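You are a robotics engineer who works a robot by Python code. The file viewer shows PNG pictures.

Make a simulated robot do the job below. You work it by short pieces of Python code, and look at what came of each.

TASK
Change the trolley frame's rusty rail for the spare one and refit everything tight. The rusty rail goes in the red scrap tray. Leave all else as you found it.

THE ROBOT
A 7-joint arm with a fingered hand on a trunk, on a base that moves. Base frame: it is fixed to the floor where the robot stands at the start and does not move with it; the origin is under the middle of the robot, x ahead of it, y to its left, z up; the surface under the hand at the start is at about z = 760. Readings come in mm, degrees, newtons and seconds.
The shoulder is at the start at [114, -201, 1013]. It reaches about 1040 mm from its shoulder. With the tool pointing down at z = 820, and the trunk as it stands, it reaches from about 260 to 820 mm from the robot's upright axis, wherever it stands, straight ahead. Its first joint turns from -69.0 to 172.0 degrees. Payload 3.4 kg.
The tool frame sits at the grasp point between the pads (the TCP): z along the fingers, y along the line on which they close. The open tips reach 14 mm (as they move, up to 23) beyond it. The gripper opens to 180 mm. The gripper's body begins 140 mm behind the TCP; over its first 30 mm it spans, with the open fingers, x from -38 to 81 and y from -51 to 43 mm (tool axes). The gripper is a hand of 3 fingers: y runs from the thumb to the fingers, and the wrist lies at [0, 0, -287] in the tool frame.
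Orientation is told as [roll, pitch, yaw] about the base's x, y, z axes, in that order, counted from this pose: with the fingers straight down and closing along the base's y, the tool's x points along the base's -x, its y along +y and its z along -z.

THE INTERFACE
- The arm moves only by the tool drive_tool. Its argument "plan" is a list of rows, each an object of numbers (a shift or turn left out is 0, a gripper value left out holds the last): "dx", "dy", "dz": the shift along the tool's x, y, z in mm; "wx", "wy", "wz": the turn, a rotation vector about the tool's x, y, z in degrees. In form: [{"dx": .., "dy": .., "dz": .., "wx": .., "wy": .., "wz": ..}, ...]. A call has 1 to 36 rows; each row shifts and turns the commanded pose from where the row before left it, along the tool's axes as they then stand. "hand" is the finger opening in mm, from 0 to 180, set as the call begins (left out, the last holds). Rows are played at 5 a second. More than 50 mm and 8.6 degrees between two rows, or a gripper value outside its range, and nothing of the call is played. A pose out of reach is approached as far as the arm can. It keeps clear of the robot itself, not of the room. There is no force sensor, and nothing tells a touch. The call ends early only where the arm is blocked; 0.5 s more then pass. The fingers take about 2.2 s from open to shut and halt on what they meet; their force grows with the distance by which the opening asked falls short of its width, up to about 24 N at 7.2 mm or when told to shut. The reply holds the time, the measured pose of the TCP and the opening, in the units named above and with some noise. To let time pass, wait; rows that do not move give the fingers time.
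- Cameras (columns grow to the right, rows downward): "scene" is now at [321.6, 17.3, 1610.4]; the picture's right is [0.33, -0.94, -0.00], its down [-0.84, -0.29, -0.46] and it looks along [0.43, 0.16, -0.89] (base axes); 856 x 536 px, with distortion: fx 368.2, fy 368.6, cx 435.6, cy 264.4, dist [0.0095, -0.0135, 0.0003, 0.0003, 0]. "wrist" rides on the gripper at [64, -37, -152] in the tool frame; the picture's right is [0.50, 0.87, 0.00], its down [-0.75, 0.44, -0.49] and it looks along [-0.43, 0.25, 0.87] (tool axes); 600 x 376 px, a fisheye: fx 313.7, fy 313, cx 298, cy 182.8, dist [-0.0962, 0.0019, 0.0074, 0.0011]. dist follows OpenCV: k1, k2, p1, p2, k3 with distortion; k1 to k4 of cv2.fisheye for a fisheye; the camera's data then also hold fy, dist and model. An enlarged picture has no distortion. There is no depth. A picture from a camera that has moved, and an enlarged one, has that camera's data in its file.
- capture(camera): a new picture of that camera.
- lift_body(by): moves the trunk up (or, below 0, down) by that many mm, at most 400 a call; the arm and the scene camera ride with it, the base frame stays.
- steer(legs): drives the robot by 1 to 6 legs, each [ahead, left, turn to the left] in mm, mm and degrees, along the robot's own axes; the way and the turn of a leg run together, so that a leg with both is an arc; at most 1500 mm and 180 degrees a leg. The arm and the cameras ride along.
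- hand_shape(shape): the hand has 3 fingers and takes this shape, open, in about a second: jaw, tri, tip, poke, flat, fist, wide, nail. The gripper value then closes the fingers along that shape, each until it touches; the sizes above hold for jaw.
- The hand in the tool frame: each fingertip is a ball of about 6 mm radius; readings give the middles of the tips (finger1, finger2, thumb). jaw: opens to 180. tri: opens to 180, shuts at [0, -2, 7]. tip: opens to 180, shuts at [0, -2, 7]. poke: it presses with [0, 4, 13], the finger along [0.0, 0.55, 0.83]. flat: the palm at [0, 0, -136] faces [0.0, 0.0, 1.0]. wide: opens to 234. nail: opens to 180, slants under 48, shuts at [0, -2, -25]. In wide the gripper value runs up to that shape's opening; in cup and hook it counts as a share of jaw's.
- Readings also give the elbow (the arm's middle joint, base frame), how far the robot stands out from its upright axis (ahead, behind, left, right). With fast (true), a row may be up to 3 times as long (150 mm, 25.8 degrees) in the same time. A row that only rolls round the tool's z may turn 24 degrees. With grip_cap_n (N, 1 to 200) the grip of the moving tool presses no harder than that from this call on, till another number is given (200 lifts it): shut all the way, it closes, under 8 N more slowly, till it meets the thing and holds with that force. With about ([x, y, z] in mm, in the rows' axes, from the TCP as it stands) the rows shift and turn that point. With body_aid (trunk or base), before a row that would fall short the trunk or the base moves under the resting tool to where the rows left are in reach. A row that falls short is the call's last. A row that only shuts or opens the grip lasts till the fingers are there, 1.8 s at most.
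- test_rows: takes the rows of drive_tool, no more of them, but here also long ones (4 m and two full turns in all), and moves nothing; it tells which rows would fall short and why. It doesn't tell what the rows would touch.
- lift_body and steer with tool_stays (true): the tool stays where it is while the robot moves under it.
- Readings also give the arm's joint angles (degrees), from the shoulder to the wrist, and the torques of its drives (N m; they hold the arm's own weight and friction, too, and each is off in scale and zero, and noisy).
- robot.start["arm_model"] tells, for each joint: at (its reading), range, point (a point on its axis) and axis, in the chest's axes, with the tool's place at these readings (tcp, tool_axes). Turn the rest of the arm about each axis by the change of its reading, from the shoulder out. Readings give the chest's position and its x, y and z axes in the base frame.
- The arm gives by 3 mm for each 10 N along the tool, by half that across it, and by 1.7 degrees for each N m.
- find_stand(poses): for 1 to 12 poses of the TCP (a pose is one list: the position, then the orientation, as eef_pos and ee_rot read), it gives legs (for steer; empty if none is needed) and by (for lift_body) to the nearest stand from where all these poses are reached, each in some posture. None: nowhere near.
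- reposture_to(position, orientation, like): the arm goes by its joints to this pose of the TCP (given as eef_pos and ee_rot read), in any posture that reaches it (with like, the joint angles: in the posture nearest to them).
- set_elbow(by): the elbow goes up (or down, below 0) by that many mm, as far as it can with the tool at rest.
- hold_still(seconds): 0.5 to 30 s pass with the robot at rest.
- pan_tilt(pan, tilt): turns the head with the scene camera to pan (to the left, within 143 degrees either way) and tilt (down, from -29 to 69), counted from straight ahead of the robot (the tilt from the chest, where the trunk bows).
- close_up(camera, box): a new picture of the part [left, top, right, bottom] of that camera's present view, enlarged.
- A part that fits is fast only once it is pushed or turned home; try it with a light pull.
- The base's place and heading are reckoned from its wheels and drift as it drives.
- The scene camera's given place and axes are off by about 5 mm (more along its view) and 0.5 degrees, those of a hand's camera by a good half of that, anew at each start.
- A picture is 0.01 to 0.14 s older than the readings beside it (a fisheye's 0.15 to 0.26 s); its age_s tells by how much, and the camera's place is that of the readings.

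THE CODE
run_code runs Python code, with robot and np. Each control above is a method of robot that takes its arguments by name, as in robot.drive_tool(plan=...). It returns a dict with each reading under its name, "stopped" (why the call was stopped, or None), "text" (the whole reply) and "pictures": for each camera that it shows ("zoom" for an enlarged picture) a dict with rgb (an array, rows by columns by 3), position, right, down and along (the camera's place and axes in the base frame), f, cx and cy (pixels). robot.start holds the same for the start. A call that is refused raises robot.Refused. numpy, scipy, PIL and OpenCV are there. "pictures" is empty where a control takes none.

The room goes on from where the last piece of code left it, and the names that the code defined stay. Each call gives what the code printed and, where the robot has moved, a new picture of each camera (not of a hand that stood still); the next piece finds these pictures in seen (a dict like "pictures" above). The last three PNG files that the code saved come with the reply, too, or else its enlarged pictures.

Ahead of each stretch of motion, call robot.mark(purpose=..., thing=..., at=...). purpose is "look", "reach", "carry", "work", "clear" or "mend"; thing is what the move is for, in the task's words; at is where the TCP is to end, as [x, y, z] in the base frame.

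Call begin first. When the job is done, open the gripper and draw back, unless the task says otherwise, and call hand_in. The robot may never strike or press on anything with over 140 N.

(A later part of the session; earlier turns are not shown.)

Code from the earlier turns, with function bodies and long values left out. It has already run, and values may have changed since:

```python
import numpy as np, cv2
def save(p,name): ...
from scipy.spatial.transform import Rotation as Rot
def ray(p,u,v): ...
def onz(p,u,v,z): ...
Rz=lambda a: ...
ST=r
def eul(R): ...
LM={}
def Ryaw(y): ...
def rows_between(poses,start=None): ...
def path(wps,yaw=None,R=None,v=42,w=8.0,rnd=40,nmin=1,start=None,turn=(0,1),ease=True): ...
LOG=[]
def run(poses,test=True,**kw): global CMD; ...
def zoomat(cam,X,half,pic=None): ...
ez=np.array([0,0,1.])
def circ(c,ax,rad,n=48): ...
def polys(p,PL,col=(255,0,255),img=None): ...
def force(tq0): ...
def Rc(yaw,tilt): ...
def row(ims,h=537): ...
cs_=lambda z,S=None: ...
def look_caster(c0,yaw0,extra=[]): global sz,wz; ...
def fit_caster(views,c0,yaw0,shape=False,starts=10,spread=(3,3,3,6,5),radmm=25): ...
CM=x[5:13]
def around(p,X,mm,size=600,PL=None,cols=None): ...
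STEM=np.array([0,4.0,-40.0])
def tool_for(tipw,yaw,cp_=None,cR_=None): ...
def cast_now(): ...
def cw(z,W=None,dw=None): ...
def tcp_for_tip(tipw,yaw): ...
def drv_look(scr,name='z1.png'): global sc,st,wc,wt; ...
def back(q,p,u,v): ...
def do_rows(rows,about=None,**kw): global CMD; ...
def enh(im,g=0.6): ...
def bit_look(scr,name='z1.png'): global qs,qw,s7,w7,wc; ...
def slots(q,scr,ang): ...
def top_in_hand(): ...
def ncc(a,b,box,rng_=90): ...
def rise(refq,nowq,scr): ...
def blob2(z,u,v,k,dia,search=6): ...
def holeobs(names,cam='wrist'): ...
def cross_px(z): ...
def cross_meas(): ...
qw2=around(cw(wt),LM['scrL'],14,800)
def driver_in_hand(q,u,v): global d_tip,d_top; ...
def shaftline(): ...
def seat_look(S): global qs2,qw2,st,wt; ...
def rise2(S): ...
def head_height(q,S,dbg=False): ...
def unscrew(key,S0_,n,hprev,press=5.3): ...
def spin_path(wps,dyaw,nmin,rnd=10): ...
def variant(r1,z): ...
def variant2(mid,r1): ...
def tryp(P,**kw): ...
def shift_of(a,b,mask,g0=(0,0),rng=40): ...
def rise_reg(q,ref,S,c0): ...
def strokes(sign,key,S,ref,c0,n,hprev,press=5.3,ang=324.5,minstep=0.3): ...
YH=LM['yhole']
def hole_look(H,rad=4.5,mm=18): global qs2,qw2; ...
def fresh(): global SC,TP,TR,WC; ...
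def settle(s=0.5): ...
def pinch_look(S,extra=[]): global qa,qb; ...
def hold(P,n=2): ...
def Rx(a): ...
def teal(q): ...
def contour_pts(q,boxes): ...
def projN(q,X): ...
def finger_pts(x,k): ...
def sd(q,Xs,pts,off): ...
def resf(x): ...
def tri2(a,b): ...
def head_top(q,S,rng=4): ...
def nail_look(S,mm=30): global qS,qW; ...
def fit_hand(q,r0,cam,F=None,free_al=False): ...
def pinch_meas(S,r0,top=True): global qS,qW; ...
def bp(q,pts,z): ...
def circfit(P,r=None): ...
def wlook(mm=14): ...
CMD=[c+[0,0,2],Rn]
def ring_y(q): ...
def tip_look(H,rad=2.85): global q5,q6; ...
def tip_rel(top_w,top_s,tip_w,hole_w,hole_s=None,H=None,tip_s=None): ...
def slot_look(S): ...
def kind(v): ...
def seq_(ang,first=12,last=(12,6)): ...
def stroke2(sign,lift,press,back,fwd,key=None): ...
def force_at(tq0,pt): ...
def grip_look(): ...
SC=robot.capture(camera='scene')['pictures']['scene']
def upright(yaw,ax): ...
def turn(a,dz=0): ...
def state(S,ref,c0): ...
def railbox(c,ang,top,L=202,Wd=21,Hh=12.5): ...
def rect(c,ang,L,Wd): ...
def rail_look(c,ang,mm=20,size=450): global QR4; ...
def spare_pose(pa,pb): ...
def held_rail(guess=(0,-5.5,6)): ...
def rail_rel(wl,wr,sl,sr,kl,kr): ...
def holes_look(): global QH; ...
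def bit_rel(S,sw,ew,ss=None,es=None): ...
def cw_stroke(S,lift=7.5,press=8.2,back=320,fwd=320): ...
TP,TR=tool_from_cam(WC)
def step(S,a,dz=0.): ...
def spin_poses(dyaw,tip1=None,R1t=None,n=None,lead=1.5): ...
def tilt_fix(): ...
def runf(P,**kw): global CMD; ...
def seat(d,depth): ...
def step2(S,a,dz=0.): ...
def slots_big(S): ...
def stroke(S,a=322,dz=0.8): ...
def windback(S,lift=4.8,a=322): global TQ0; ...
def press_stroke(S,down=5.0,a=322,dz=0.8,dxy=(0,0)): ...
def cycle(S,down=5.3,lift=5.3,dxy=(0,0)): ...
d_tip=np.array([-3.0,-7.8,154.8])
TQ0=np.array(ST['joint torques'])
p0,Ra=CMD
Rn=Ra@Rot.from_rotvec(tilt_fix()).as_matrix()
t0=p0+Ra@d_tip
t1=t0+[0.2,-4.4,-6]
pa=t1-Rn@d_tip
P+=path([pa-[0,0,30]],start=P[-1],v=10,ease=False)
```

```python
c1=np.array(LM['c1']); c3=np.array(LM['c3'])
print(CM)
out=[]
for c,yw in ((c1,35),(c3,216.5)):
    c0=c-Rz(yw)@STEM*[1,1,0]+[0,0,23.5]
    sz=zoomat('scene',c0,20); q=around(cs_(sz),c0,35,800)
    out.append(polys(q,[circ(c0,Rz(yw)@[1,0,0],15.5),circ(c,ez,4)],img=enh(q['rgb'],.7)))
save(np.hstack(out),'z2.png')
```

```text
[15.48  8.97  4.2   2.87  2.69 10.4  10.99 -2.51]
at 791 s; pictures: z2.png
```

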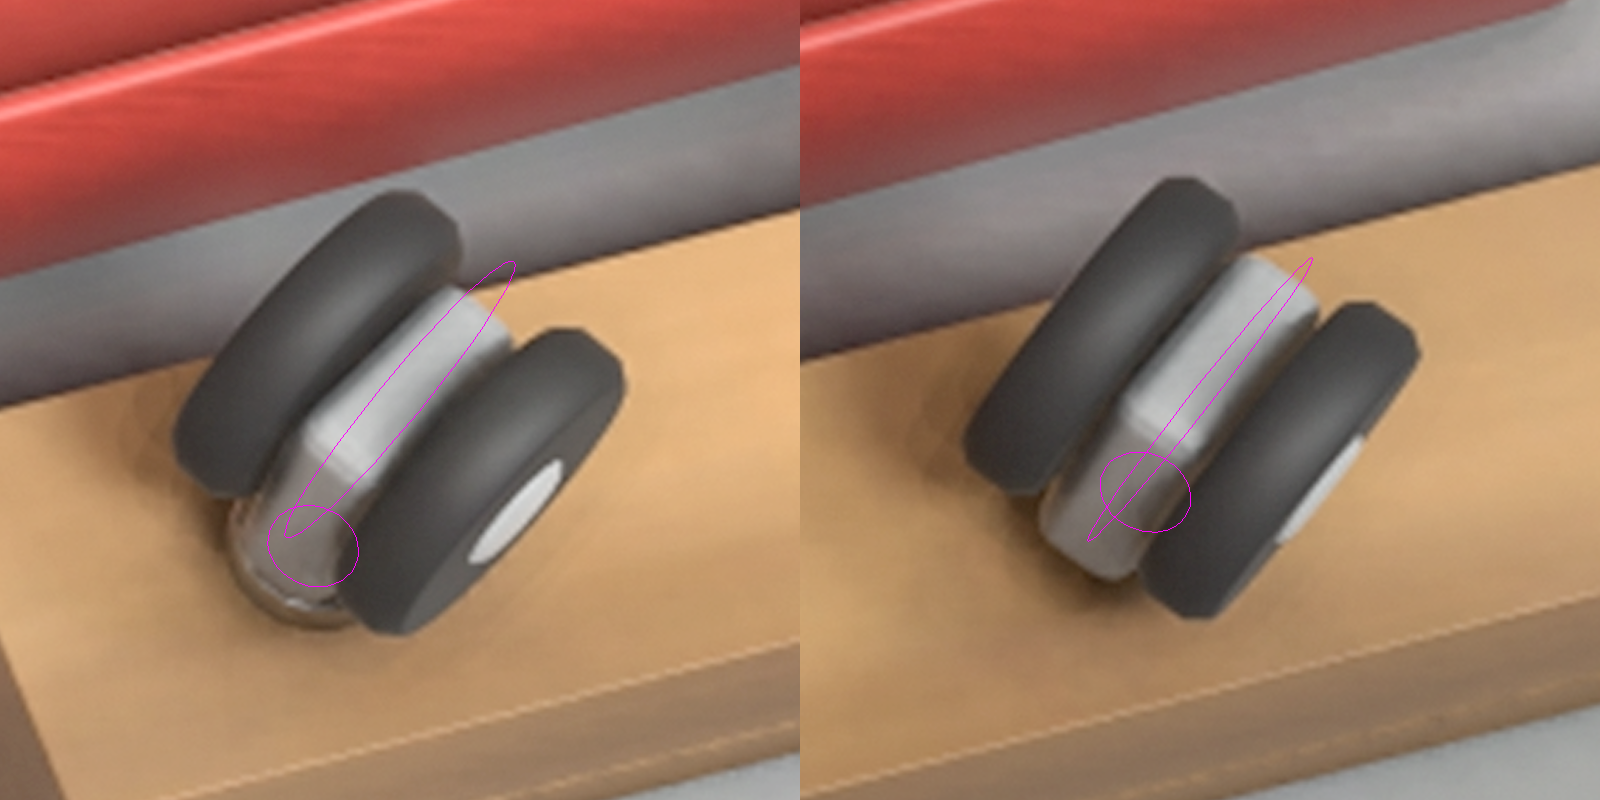

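```python
c0L=c1-Rz(35)@STEM*[1,1,0]+[0,0,23.5]; c0R=c3-Rz(216.5)@STEM*[1,1,0]+[0,0,23.5]
svL=cs_(zoomat('scene',c0L,20)); svR=cs_(zoomat('scene',c0R,20))
xL,ims=fit_caster([svL],c0L,35); xR,ims2=fit_caster([svR],c0R,216.5); print(c0L,c0R)
def az(a): return np.array([np.cos(np.radians(a)),np.sin(np.radians(a)),0.])
gL=c0L+8*az(125)+[2.5,0.5,6.5]
p0=CMD[0].copy()
P=[(p0,CMD[1])]*3+path([p0+[0,0,70]],v=30,ease=False)
P2=path([p0+[-4,-4,112],(715,575,1078),(650,330,1085),(gL[0],gL[1],1010),gL+[0,0,55]],yaw=95,start=P[-1],rnd=[20,80,90,70],turn=(0.08,0.8),v=46)
print(len(P),len(P2),np.array([p for p,R in P2]).round(0).tolist())
print(robot.test_rows(plan=rows_between(hold(P+P2,2)))['text'])
```

```text
fit [592.27 153.32 785.33  31.97   0.74] inl 61 / 86
fit [596.14  40.01 789.5  217.1    0.77] inl 57 / 75
[583.06 161.17 808.6 ] [587.42  47.95 808.13]
6 19 [[820.0, 676.0, 1007.0], [808.0, 664.0, 1036.0], [778.0, 636.0, 1050.0], [749.0, 606.0, 1062.0], [725.0, 571.0, 1072.0], [706.0, 532.0, 1078.0], [693.0, 491.0, 1080.0], [682.0, 449.0, 1082.0], [670.0, 407.0, 1083.0], [658.0, 365.0, 1080.0], [645.0, 324.0, 1074.0], [630.0, 285.0, 1062.0], [615.0, 247.0, 1047.0], [599.0, 211.0, 1028.0], [587.0, 182.0, 998.0], [581.0, 169.0, 957.0], [581.0, 168.0, 914.0], [581.0, 168.0, 885.0], [581.0, 168.0, 870.0]]
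every row is in reach
fingertips at the last pose, as now bent (base frame): [[569.0, 153.0, 862.0], [560.0, 179.0, 861.0], [590.0, 170.0, 863.0]]
at 791 s; pictures: scene, wrist, 2514_zoom.png, 2515_zoom.png
```

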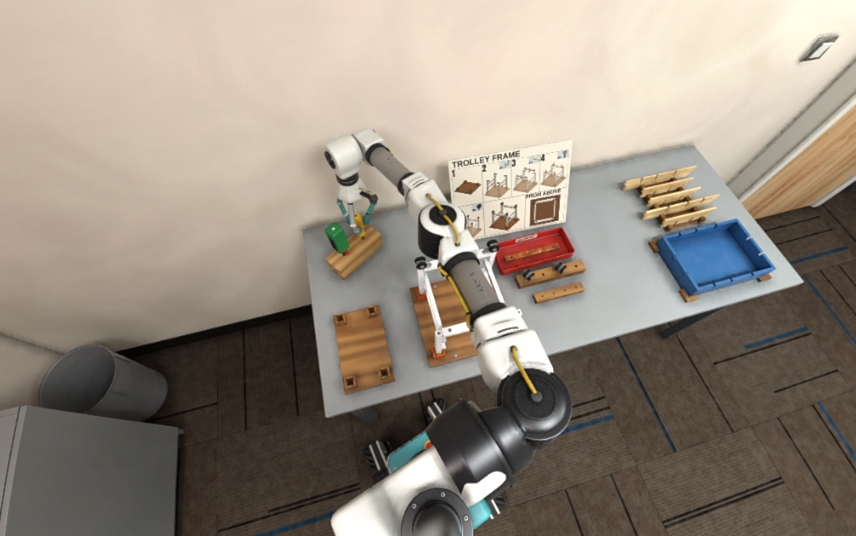

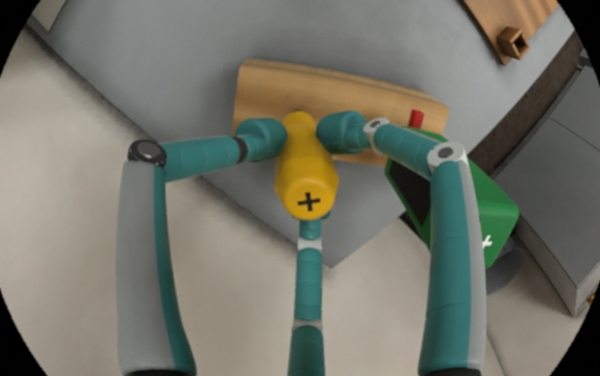

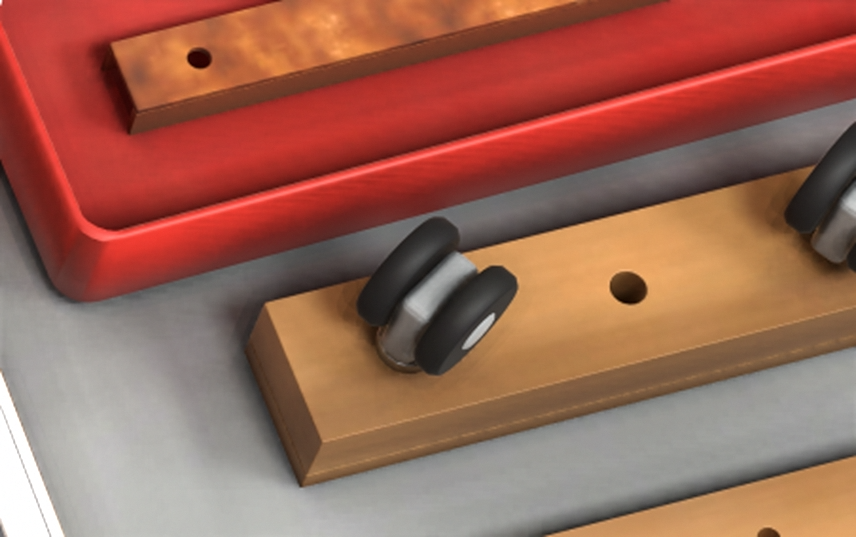

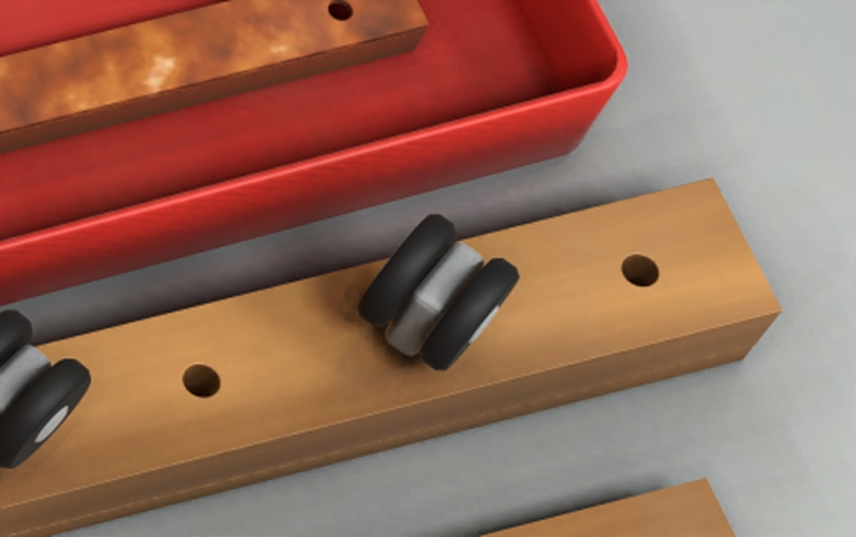

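```python
robot.mark(purpose='clear',thing='yellow screwdriver left in its stand',at=[float(x) for x in p0+[0,0,70]])
gL=c0L+7.5*az(122)+[2.5,0.5,6.5]
P2=path([p0+[-4,-4,112],(715,575,1078),(650,330,1085),(gL[0],gL[1],1010),gL+[0,0,50]],yaw=92,start=P[-1],rnd=[20,80,90,70],turn=(0.08,0.8),v=46)
r=run(P,hand=58)
robot.mark(purpose='reach',thing='left caster in the parking strip',at=[float(x) for x in gL])
if r['stopped'] is None: r=run(hold(P2,2))
wz=zoomat('wrist',c0L,50); xL,ims=fit_caster([cw(wz),svL],c0L,32); save(row(ims),'z1.png')
yz=zoomat('scene',YH+[0,0,60],45)
```

```text
t 794.2 stop None | tcp [817.   678.53 984.67] [ 2.86  1.54 18.25] | read [815.4, 676.0, 985.7] | err [-4.46  0.73 -5.2 ] [-0.2   0.17  0.26] | w 57.0
   q [87.9, 17.8, -82.9, 27.0, -93.9, 91.0, 101.8] tq [30.87, 1.13, 4.17, 1.86, 0.96, -0.02, -0.05] tips [[30.5, 17.3, 7.2], [-30.1, 18.1, 7.1], [0.1, -34.5, 8.2]] chest [64.5, 587.7, 1290.9]
t 798.9 stop None | tcp [576.32 168.85 863.7 ] [ 0.29 -0.19 92.13] | read [575.3, 168.1, 864.0] | err [-5.27  0.82 -1.4 ] [ 0.29 -0.19  0.13] | w 57.0
   q [73.7, 97.1, -95.4, 93.9, -89.6, 67.6, 15.4] tq [7.62, 6.22, 7.71, 0.17, 0.83, -0.22, -0.05] tips [[30.5, 17.3, 7.2], [-30.1, 18.1, 7.1], [0.1, -34.5, 8.2]] chest [61.9, 581.7, 1289.1]
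fit [583.08 161.6  806.55  31.79  -2.41] inl 198 / 292
at 799 s; pictures: scene, wrist, z1.png
```

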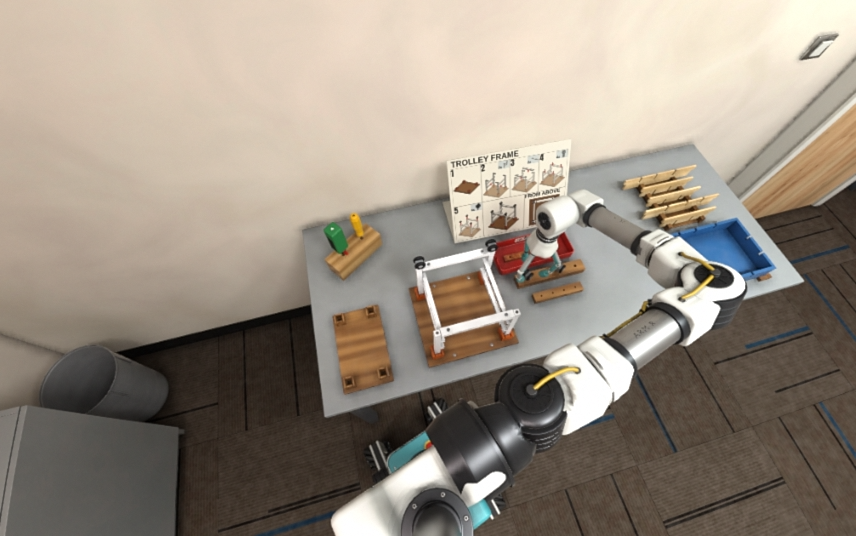

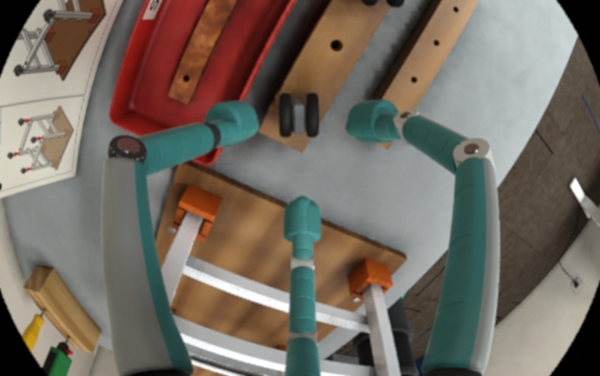

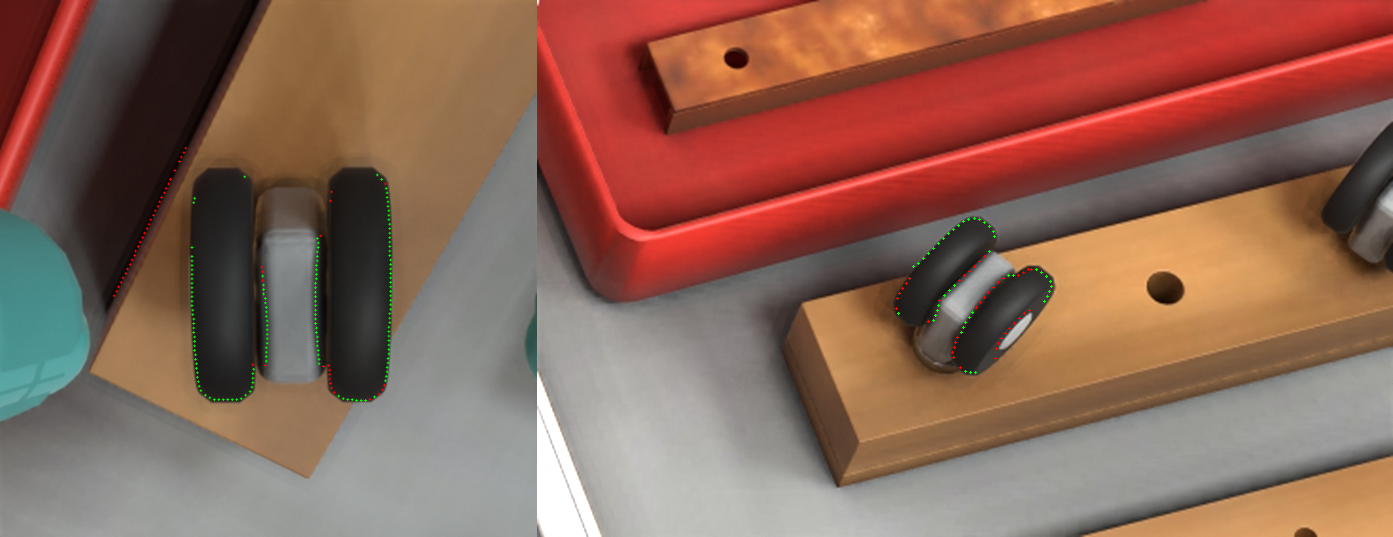

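```python
want=np.array([xL[0],xL[1],807.8])+8*az(121.8)+[0,0,6.5]; dlt=want-TP; print(dlt)
tg=CMD[0]+dlt
robot.mark(purpose='reach',thing='left caster in the parking strip',at=[float(x) for x in tg])
r=run(hold(path([tg+[0,0,28],tg],yaw=91.8,v=16,rnd=10),2))
wz=zoomat('wrist',xL[:3],70); x2,ims=fit_caster([cw(wz),svL],xL[:3],32); save(row(ims),'z1.png'); print(TR.T@(x2[:3]-TP))
```

```text
[  2.54  -0.46 -49.4 ]
t 800.4 stop None | tcp [578.4  169.16 812.26] [ 0.08 -0.01 91.75] | read [578.0, 167.4, 813.5] | err [-5.73  1.58 -3.44] [ 0.08 -0.01 -0.05] | w 57.0
   q [69.6, 93.5, -98.8, 90.3, -89.1, 59.9, 15.7] tq [8.33, 8.37, 7.09, 0.67, 0.66, -0.23, -0.03] tips [[30.5, 17.3, 7.2], [-30.1, 18.1, 7.1], [0.1, -34.5, 8.2]] chest [62.1, 581.7, 1289.1]
fit [582.56 160.81 806.37  31.34  -1.7 ] inl 161 / 276
[ 8.47 -3.92  5.88]
at 800 s; pictures: scene, wrist, z1.png
```

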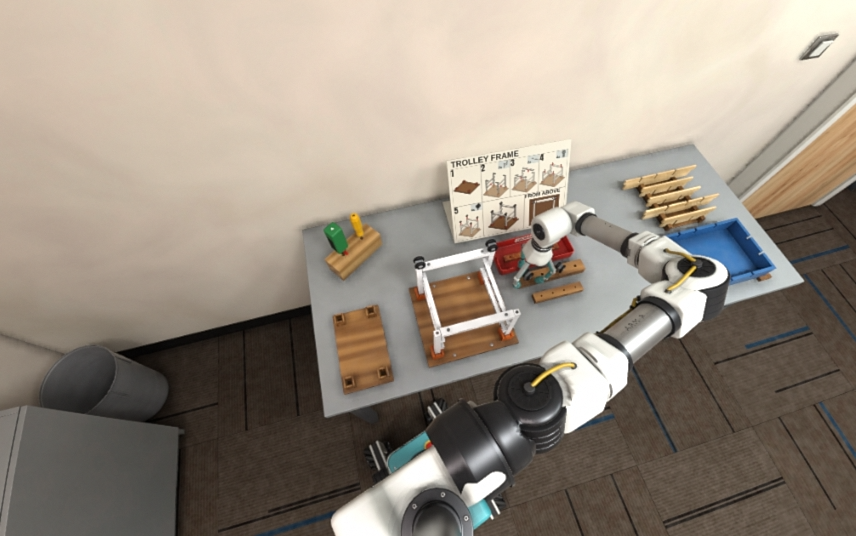

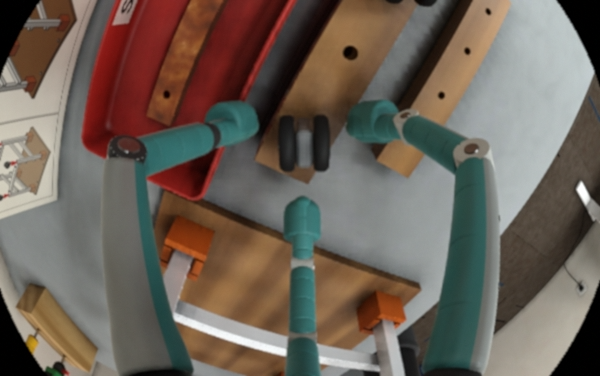

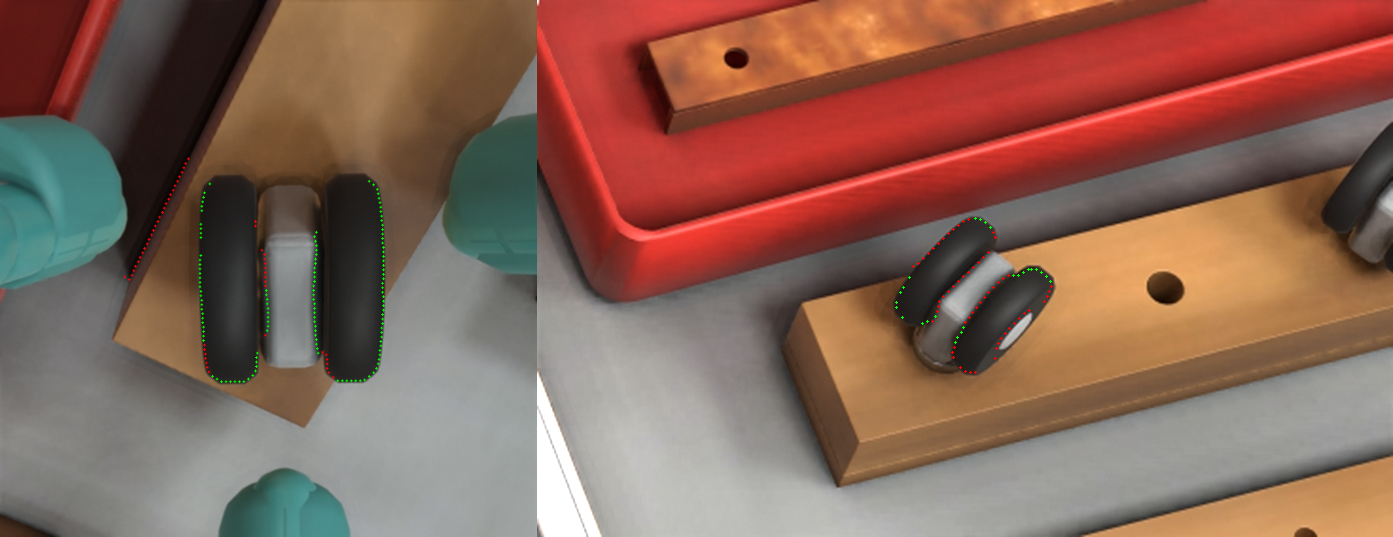

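```python
TQ0=np.array(ST['joint torques'])
r=run([(CMD[0]+[0.3,-0.5,0.5],CMD[1])]*5,hand=20,grip_cap_n=200)
wz=zoomat('wrist',xL[:3],70); x2,ims=fit_caster([cw(wz),svL],xL[:3],32); save(row(ims),'z1.png'); print(TR.T@(x2[:3]-TP),force(TQ0))
```

```text
t 802.7 stop None | tcp [578.68 168.7  812.56] [ 0.05 -0.03 91.75] | read [578.3, 166.9, 813.8] | err [-5.75  1.63 -3.64] [ 0.05 -0.03 -0.05] | w 26.6
   q [69.7, 93.6, -98.8, 90.3, -89.0, 59.9, 15.6] tq [9.11, 7.97, 7.28, 0.36, 0.76, -0.17, -0.07] tips [[17.2, 11.0, 6.5], [-6.9, 4.5, 3.4], [0.7, -18.1, 5.8]] chest [62.1, 581.7, 1289.0]
fit [581.24 162.19 809.73  29.67  -0.15] inl 110 / 198
[ 6.59 -2.36  2.83] [-0.13 -0.01  1.09]
at 803 s; pictures: scene, wrist, z1.png
```

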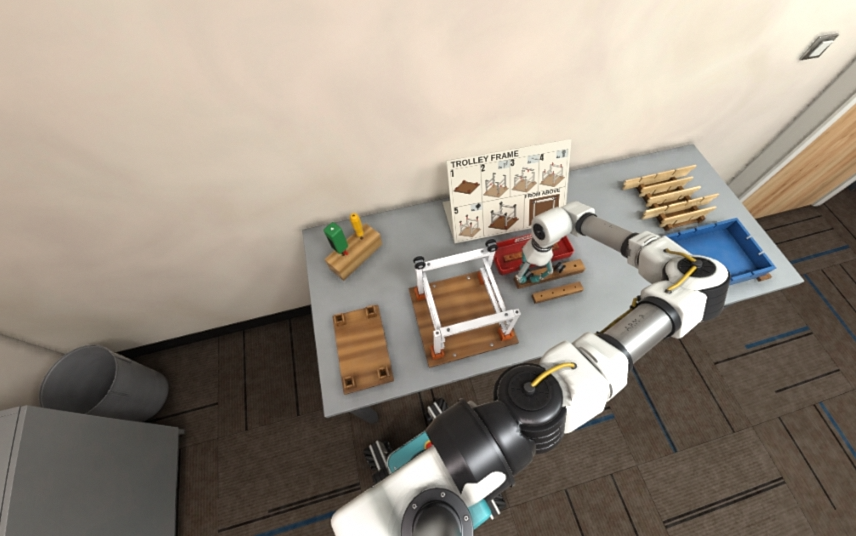

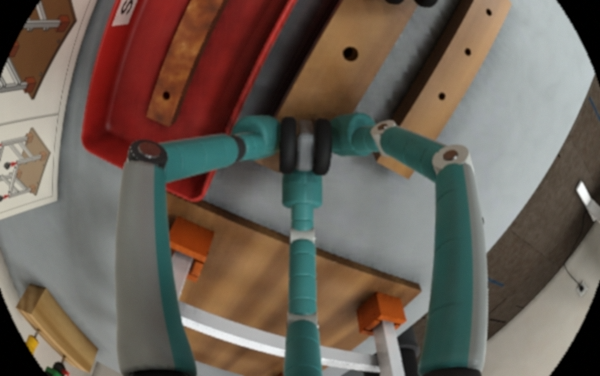

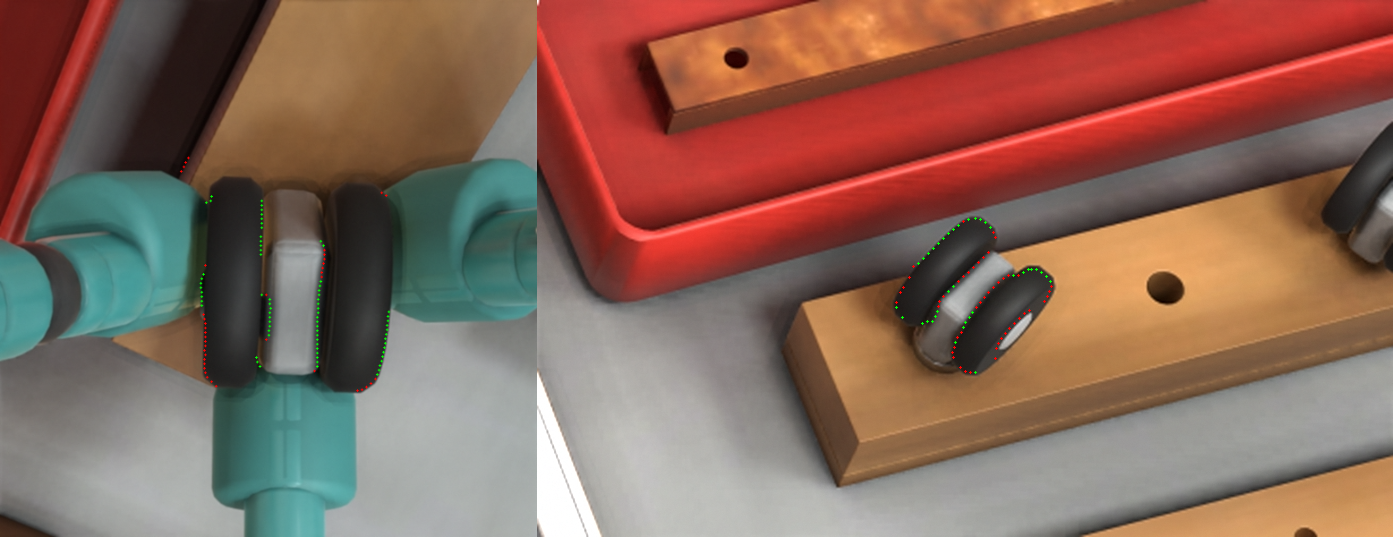

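```python
sockL=np.array(LM['sockL']); sockR=np.array(LM['sockR'])
cast_p=np.array([7.6,-3.0,5.5]); cast_R=Ryaw(91.8).T@Rz(30.5)
hp,hR=tool_for(sockL+[3.5,-0.5,13],4.27); print(hp,eul(hR))
p0=CMD[0].copy()
P=path([p0+[0,0,26]],nmin=3,ease=False)
P2=path([p0+[0,0,120],(555,205,1070),(480,340,1085),(hp[0],hp[1],1080),hp],R=hR,start=P[-1],rnd=[60,60,70,40],turn=(0.15,0.85),v=46)
print(np.array([p for p,R in P2]).round(0).tolist())
robot.mark(purpose='carry',thing='left caster to its socket on the frame',at=[float(x) for x in hp])
r=run(hold(P+P2,2))
cn,_=cast_now(); x=look_caster(cn,4.27); print(TR.T@(x[:3]-TP))
```

```text
[ 399.99  505.36 1026.46] [ 0.    0.   65.57]
[[584.0, 167.0, 860.0], [584.0, 168.0, 897.0], [581.0, 172.0, 942.0], [573.0, 181.0, 986.0], [564.0, 194.0, 1028.0], [548.0, 219.0, 1062.0], [526.0, 257.0, 1076.0], [504.0, 296.0, 1080.0], [483.0, 336.0, 1083.0], [462.0, 377.0, 1083.0], [442.0, 418.0, 1083.0], [423.0, 459.0, 1081.0], [404.0, 497.0, 1070.0], [400.0, 505.0, 1042.0], [400.0, 505.0, 1026.0]]
t 807.3 stop None | tcp [ 395.18  507.12 1024.33] [ 0.3   0.24 65.45] | read [394.6, 506.7, 1023.9] | err [-4.81  1.75 -2.13] [ 0.3   0.24 -0.12] | w 26.6
   q [85.6, 65.8, -80.1, 137.6, -87.5, 95.4, 117.0] tq [15.04, 0.83, 6.36, 0.19, 0.93, -0.09, -0.05] tips [[17.3, 10.5, 6.5], [-7.9, 2.4, 4.4], [0.7, -18.1, 5.8]] chest [61.5, 584.0, 1292.0]
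fit [ 395.37  497.95 1020.77    3.9    -1.53] inl 182 / 278
[ 8.24 -4.    3.57]
at 807 s; pictures: scene, wrist, z1.png
```

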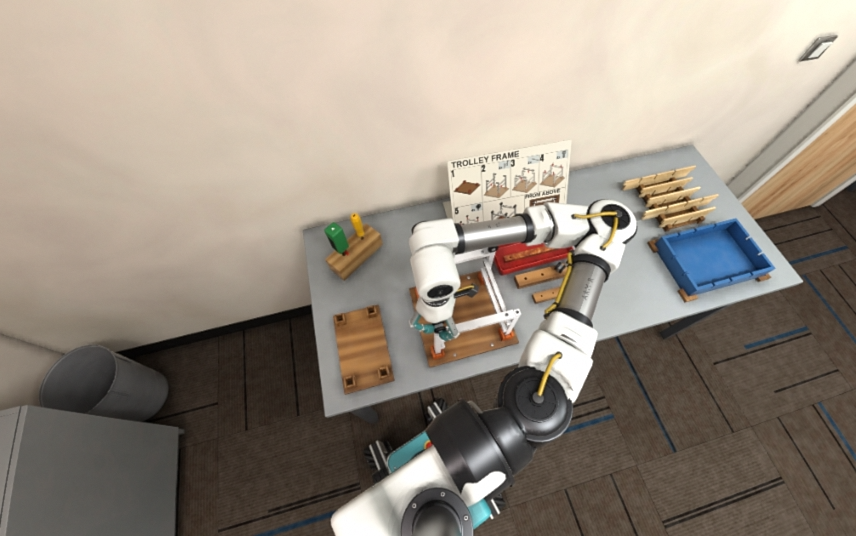

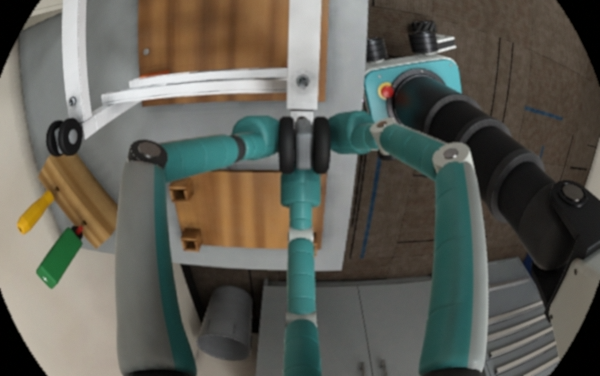

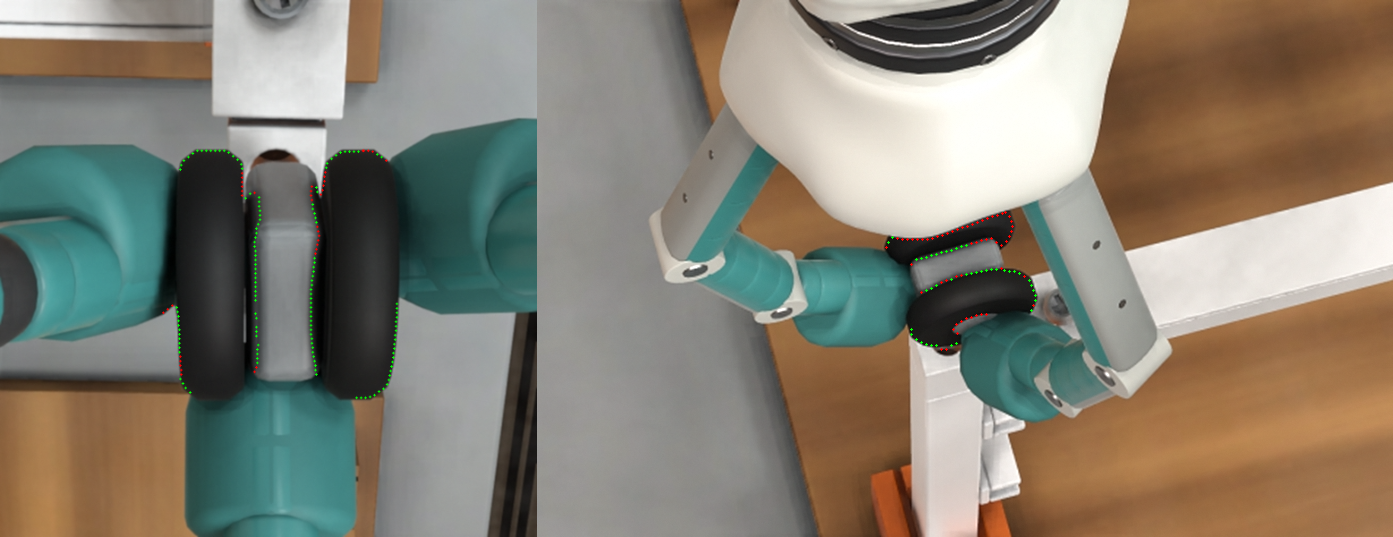

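```python
def cast_lines(x,pitch=0):
    c=x[:3]; R=Rc(x[3],x[4])@Rot.from_euler('x',pitch,degrees=True).as_matrix(); n=R[:,2]
    return [circ(c+R@STEM,n,3.9),circ(c+R@[0,4,-23.5],n,7),np.array([c+R@STEM,c+R@[0,4,-23.5]])]
def sock_look(S,x,pitch=0):
    global qw2,qs2
    qw2=around(cw(zoomat('wrist',S,24)),S+[0,0,5],22,900); qs2=around(cs_(zoomat('scene',S+[0,0,12],14)),S+[0,0,12],26,900)
    L=[circ(S,ez,4.35)]+cast_lines(x,pitch)
    save(np.hstack([polys(q,L,img=enh(q['rgb'],.8)) for q in (qw2,qs2)]),'z2.png')
sock_look(sockL,x); print('tip',x[:3]+Rc(x[3],x[4])@STEM-sockL, SC['position'])
```

```text
tip [ 0.38  0.32 12.83] [ 109.   562.1 1906.3]
at 807 s; pictures: z2.png
```

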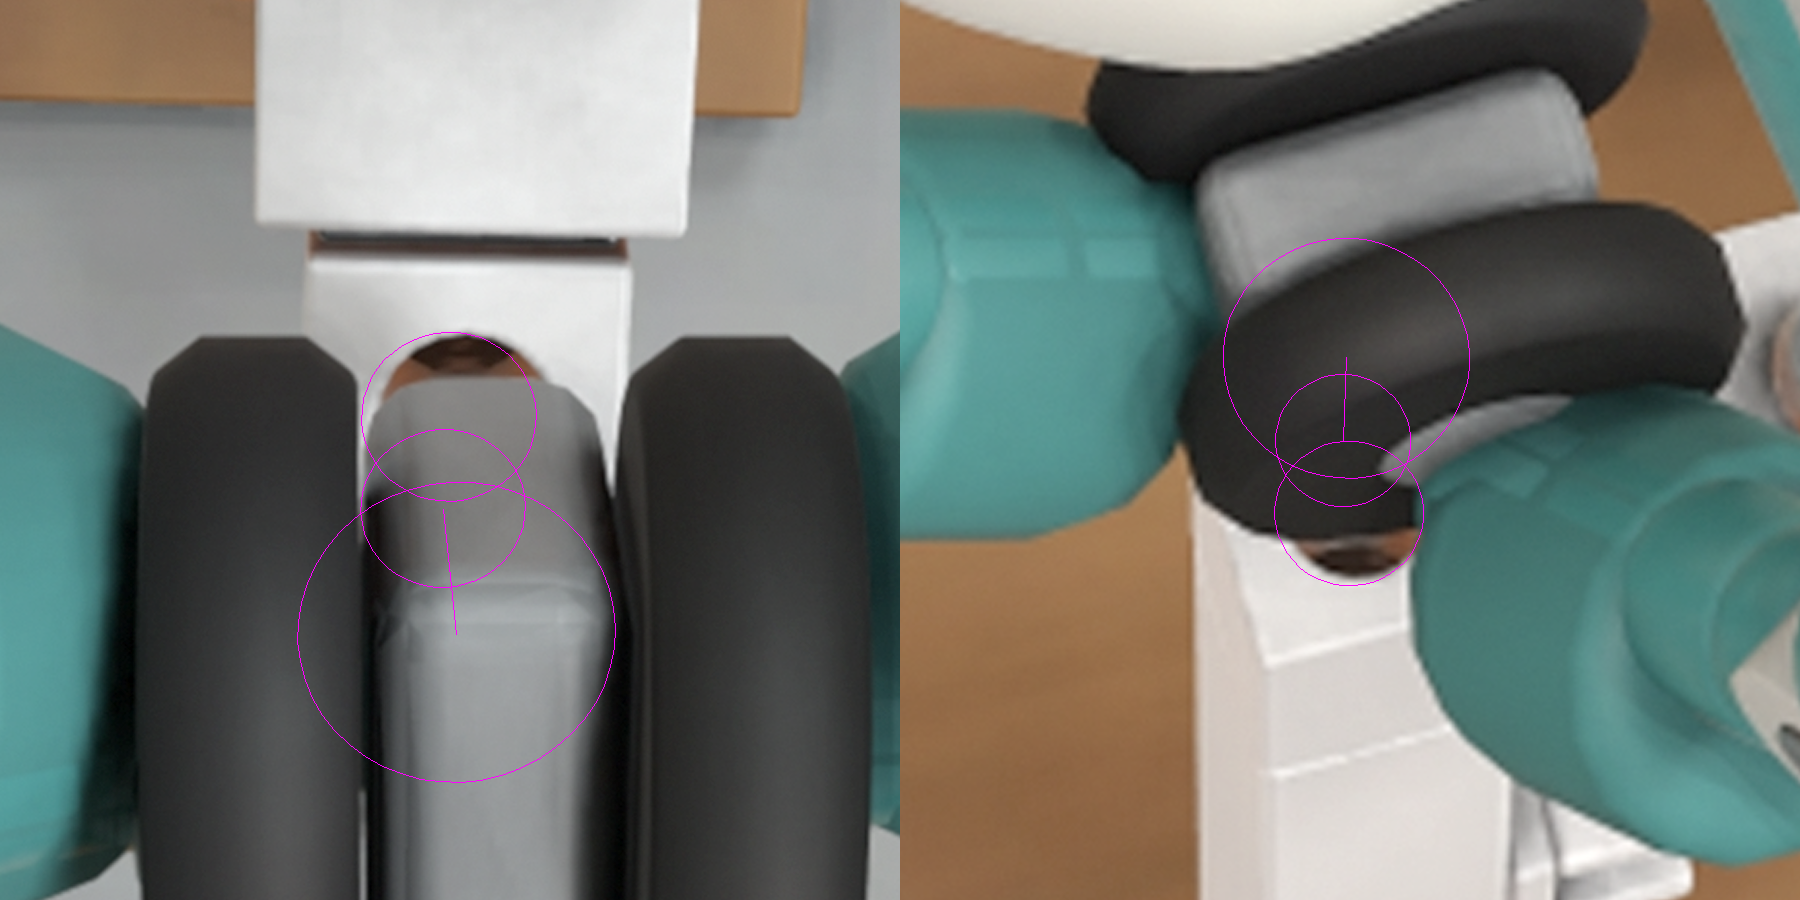

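```python
def wfit(c0,yaw0,half=42):
    w=cw(zoomat('wrist',c0,half)); xw,ims=fit_caster([w],np.array(c0,float),yaw0,starts=6,spread=(1,1,2,2,2),radmm=24); return xw,w,ims[0]
xw,w_,im=wfit(x[:3],4.27)
print('in hand',TR.T@(xw[:3]-TP))
def block_lines(x,pitch=0):
    c=x[:3]; R=Rc(x[3],x[4])@Rot.from_euler('x',pitch,degrees=True).as_matrix(); L=[]
    for s in(-1,1):
        for a in (CM[1]-CM[2]+CM[3],CM[1]+CM[2]-CM[3]): L.append(circ(c+R@[s*a,0,0],R[:,0],CM[0]))
    for z in (11,-16): L.append(np.array([c+R@[a,b,z] for a,b in((-4,-10.4),(4,-10.4),(4,10.4),(-4,10.4),(-4,-10.4))]))
    return L
q=around(w_,xw[:3],22,900); q2=around(cw(zoomat('wrist',sockL,24)),sockL+[0,0,5],22,900)
save(np.hstack([polys(q,block_lines(xw),img=enh(q['rgb'],.6)),polys(q2,[circ(sockL,ez,4.35)]+cast_lines(xw),img=enh(q2['rgb'],.8))]),'z2.png')
save(im,'z1.png'); print('tip',xw[:3]+Rc(xw[3],xw[4])@STEM-sockL)
```

```text
fit [ 395.25  497.3  1021.93    3.56   -2.51] inl 220 / 301
in hand [ 8.89 -4.15  2.42]
tip [ 0.97 -0.29 14.01]
at 807 s; pictures: z2.png, z1.png
```

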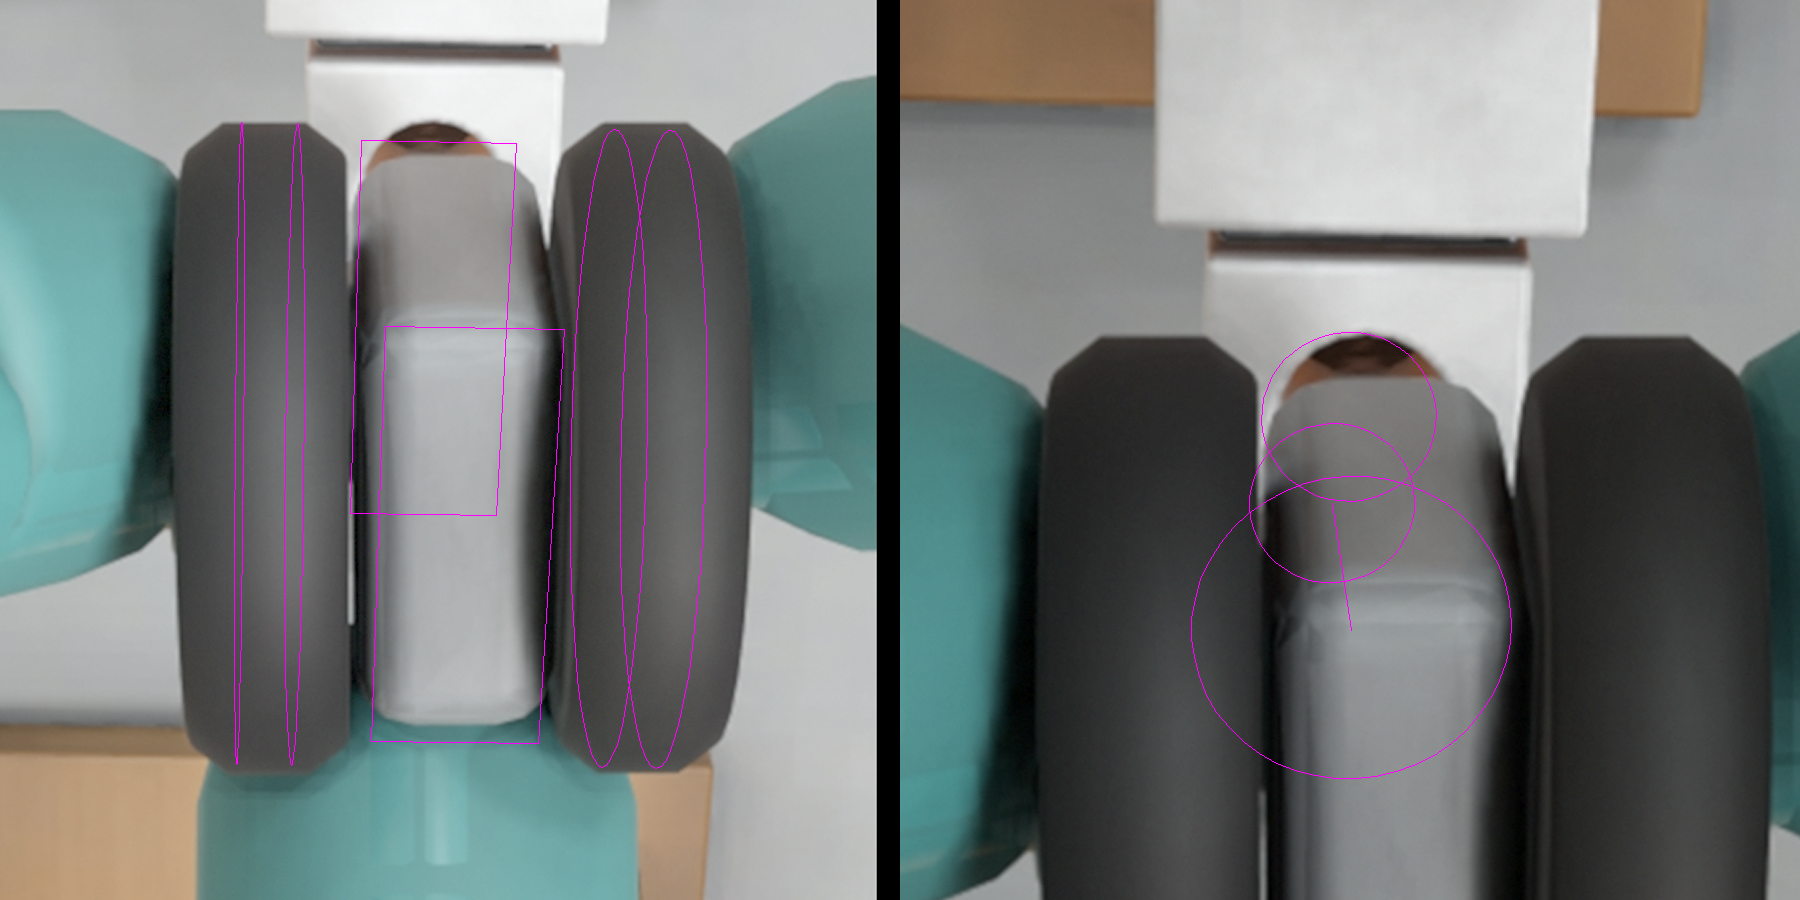

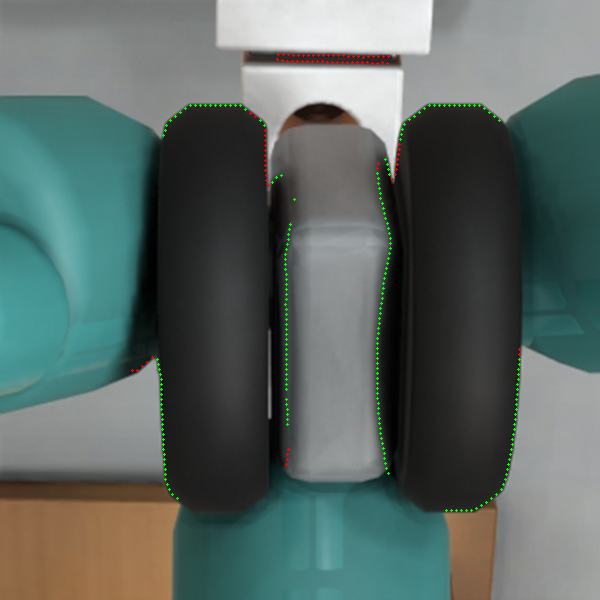

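```python
o,d1=ray(q,347,170); _,d2=ray(q,349,730); n=np.cross(d1,d2); n/=np.linalg.norm(n); n*=np.sign(n[0]); print(n,'yaw',np.degrees(np.arctan2(n[1],n[0])),'tilt',-np.degrees(np.arcsin(n[2])))
s=onz(q2,465,422,968); print('socket',s-sockL)
for nm,(u,v,z) in dict(bot=(446,155,-17),top=(457,330,11),back=(455,722,11)).items(): 
    X=onz(q,u,v,xw[2]+z); print(nm,Rz(-4.0)@(X-xw[:3]))
print('wheels',[Rz(-4.0)@(onz(q,u,440,xw[2])-xw[:3]) for u in (171,349,752)])
```

```text
[1.   0.09 0.01] yaw 5.340200744646248 tilt -0.49328087471991183
socket [-0.82  0.15  0.04]
bot [  0.22  -9.41 -17.  ]
top [  0.25 -10.26  11.  ]
back [-0.36  9.33 11.  ]
wheels [array([13.63, -0.17,  0.  ]), array([ 4.95, -0.39,  0.  ]), array([-14.73,  -0.87,   0.  ])]
at 807 s; pictures: none, as the robot has not moved
```

```python
TQ0=np.array(ST['joint torques']); pL0=CMD[0].copy()
robot.mark(purpose='carry',thing='left caster into its socket',at=[float(v) for v in pL0+[0,0.5,-30]])
r=run(hold(path([pL0+[0.1,0.5,-5],pL0+[0.1,0.5,-18]],v=5,rnd=2),2))
print('F',force_at(TQ0,sockL)[0])
xw2,w_,im=wfit(TP+TR@[8.9,-4.15,2.4],4.27); print('in hand',TR.T@(xw2[:3]-TP)); sock_look(sockL,xw2)
```

```text
t 809.6 stop None | tcp [ 394.09  505.62 1011.53] [ 0.08  0.39 65.5 ] | read [393.9, 506.1, 1012.2] | err [-6.   -0.24  3.07] [ 0.08  0.39 -0.07] | w 28.6
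   q [84.1, 65.7, -80.8, 137.6, -89.6, 94.6, 117.1] tq [11.05, 0.51, 2.92, 0.61, 0.04, -0.96, -0.08] tips [[17.3, 10.5, 6.5], [-6.0, 2.5, 3.2], [-0.4, -16.7, 5.3]] chest [61.5, 583.9, 1292.5]
F [ -0.56   2.31 -15.77]
fit [ 394.48  494.24 1011.45    4.07   -2.78] inl 208 / 290
in hand [10.19 -5.08  0.14]
at 810 s; pictures: scene, wrist, z2.png
```

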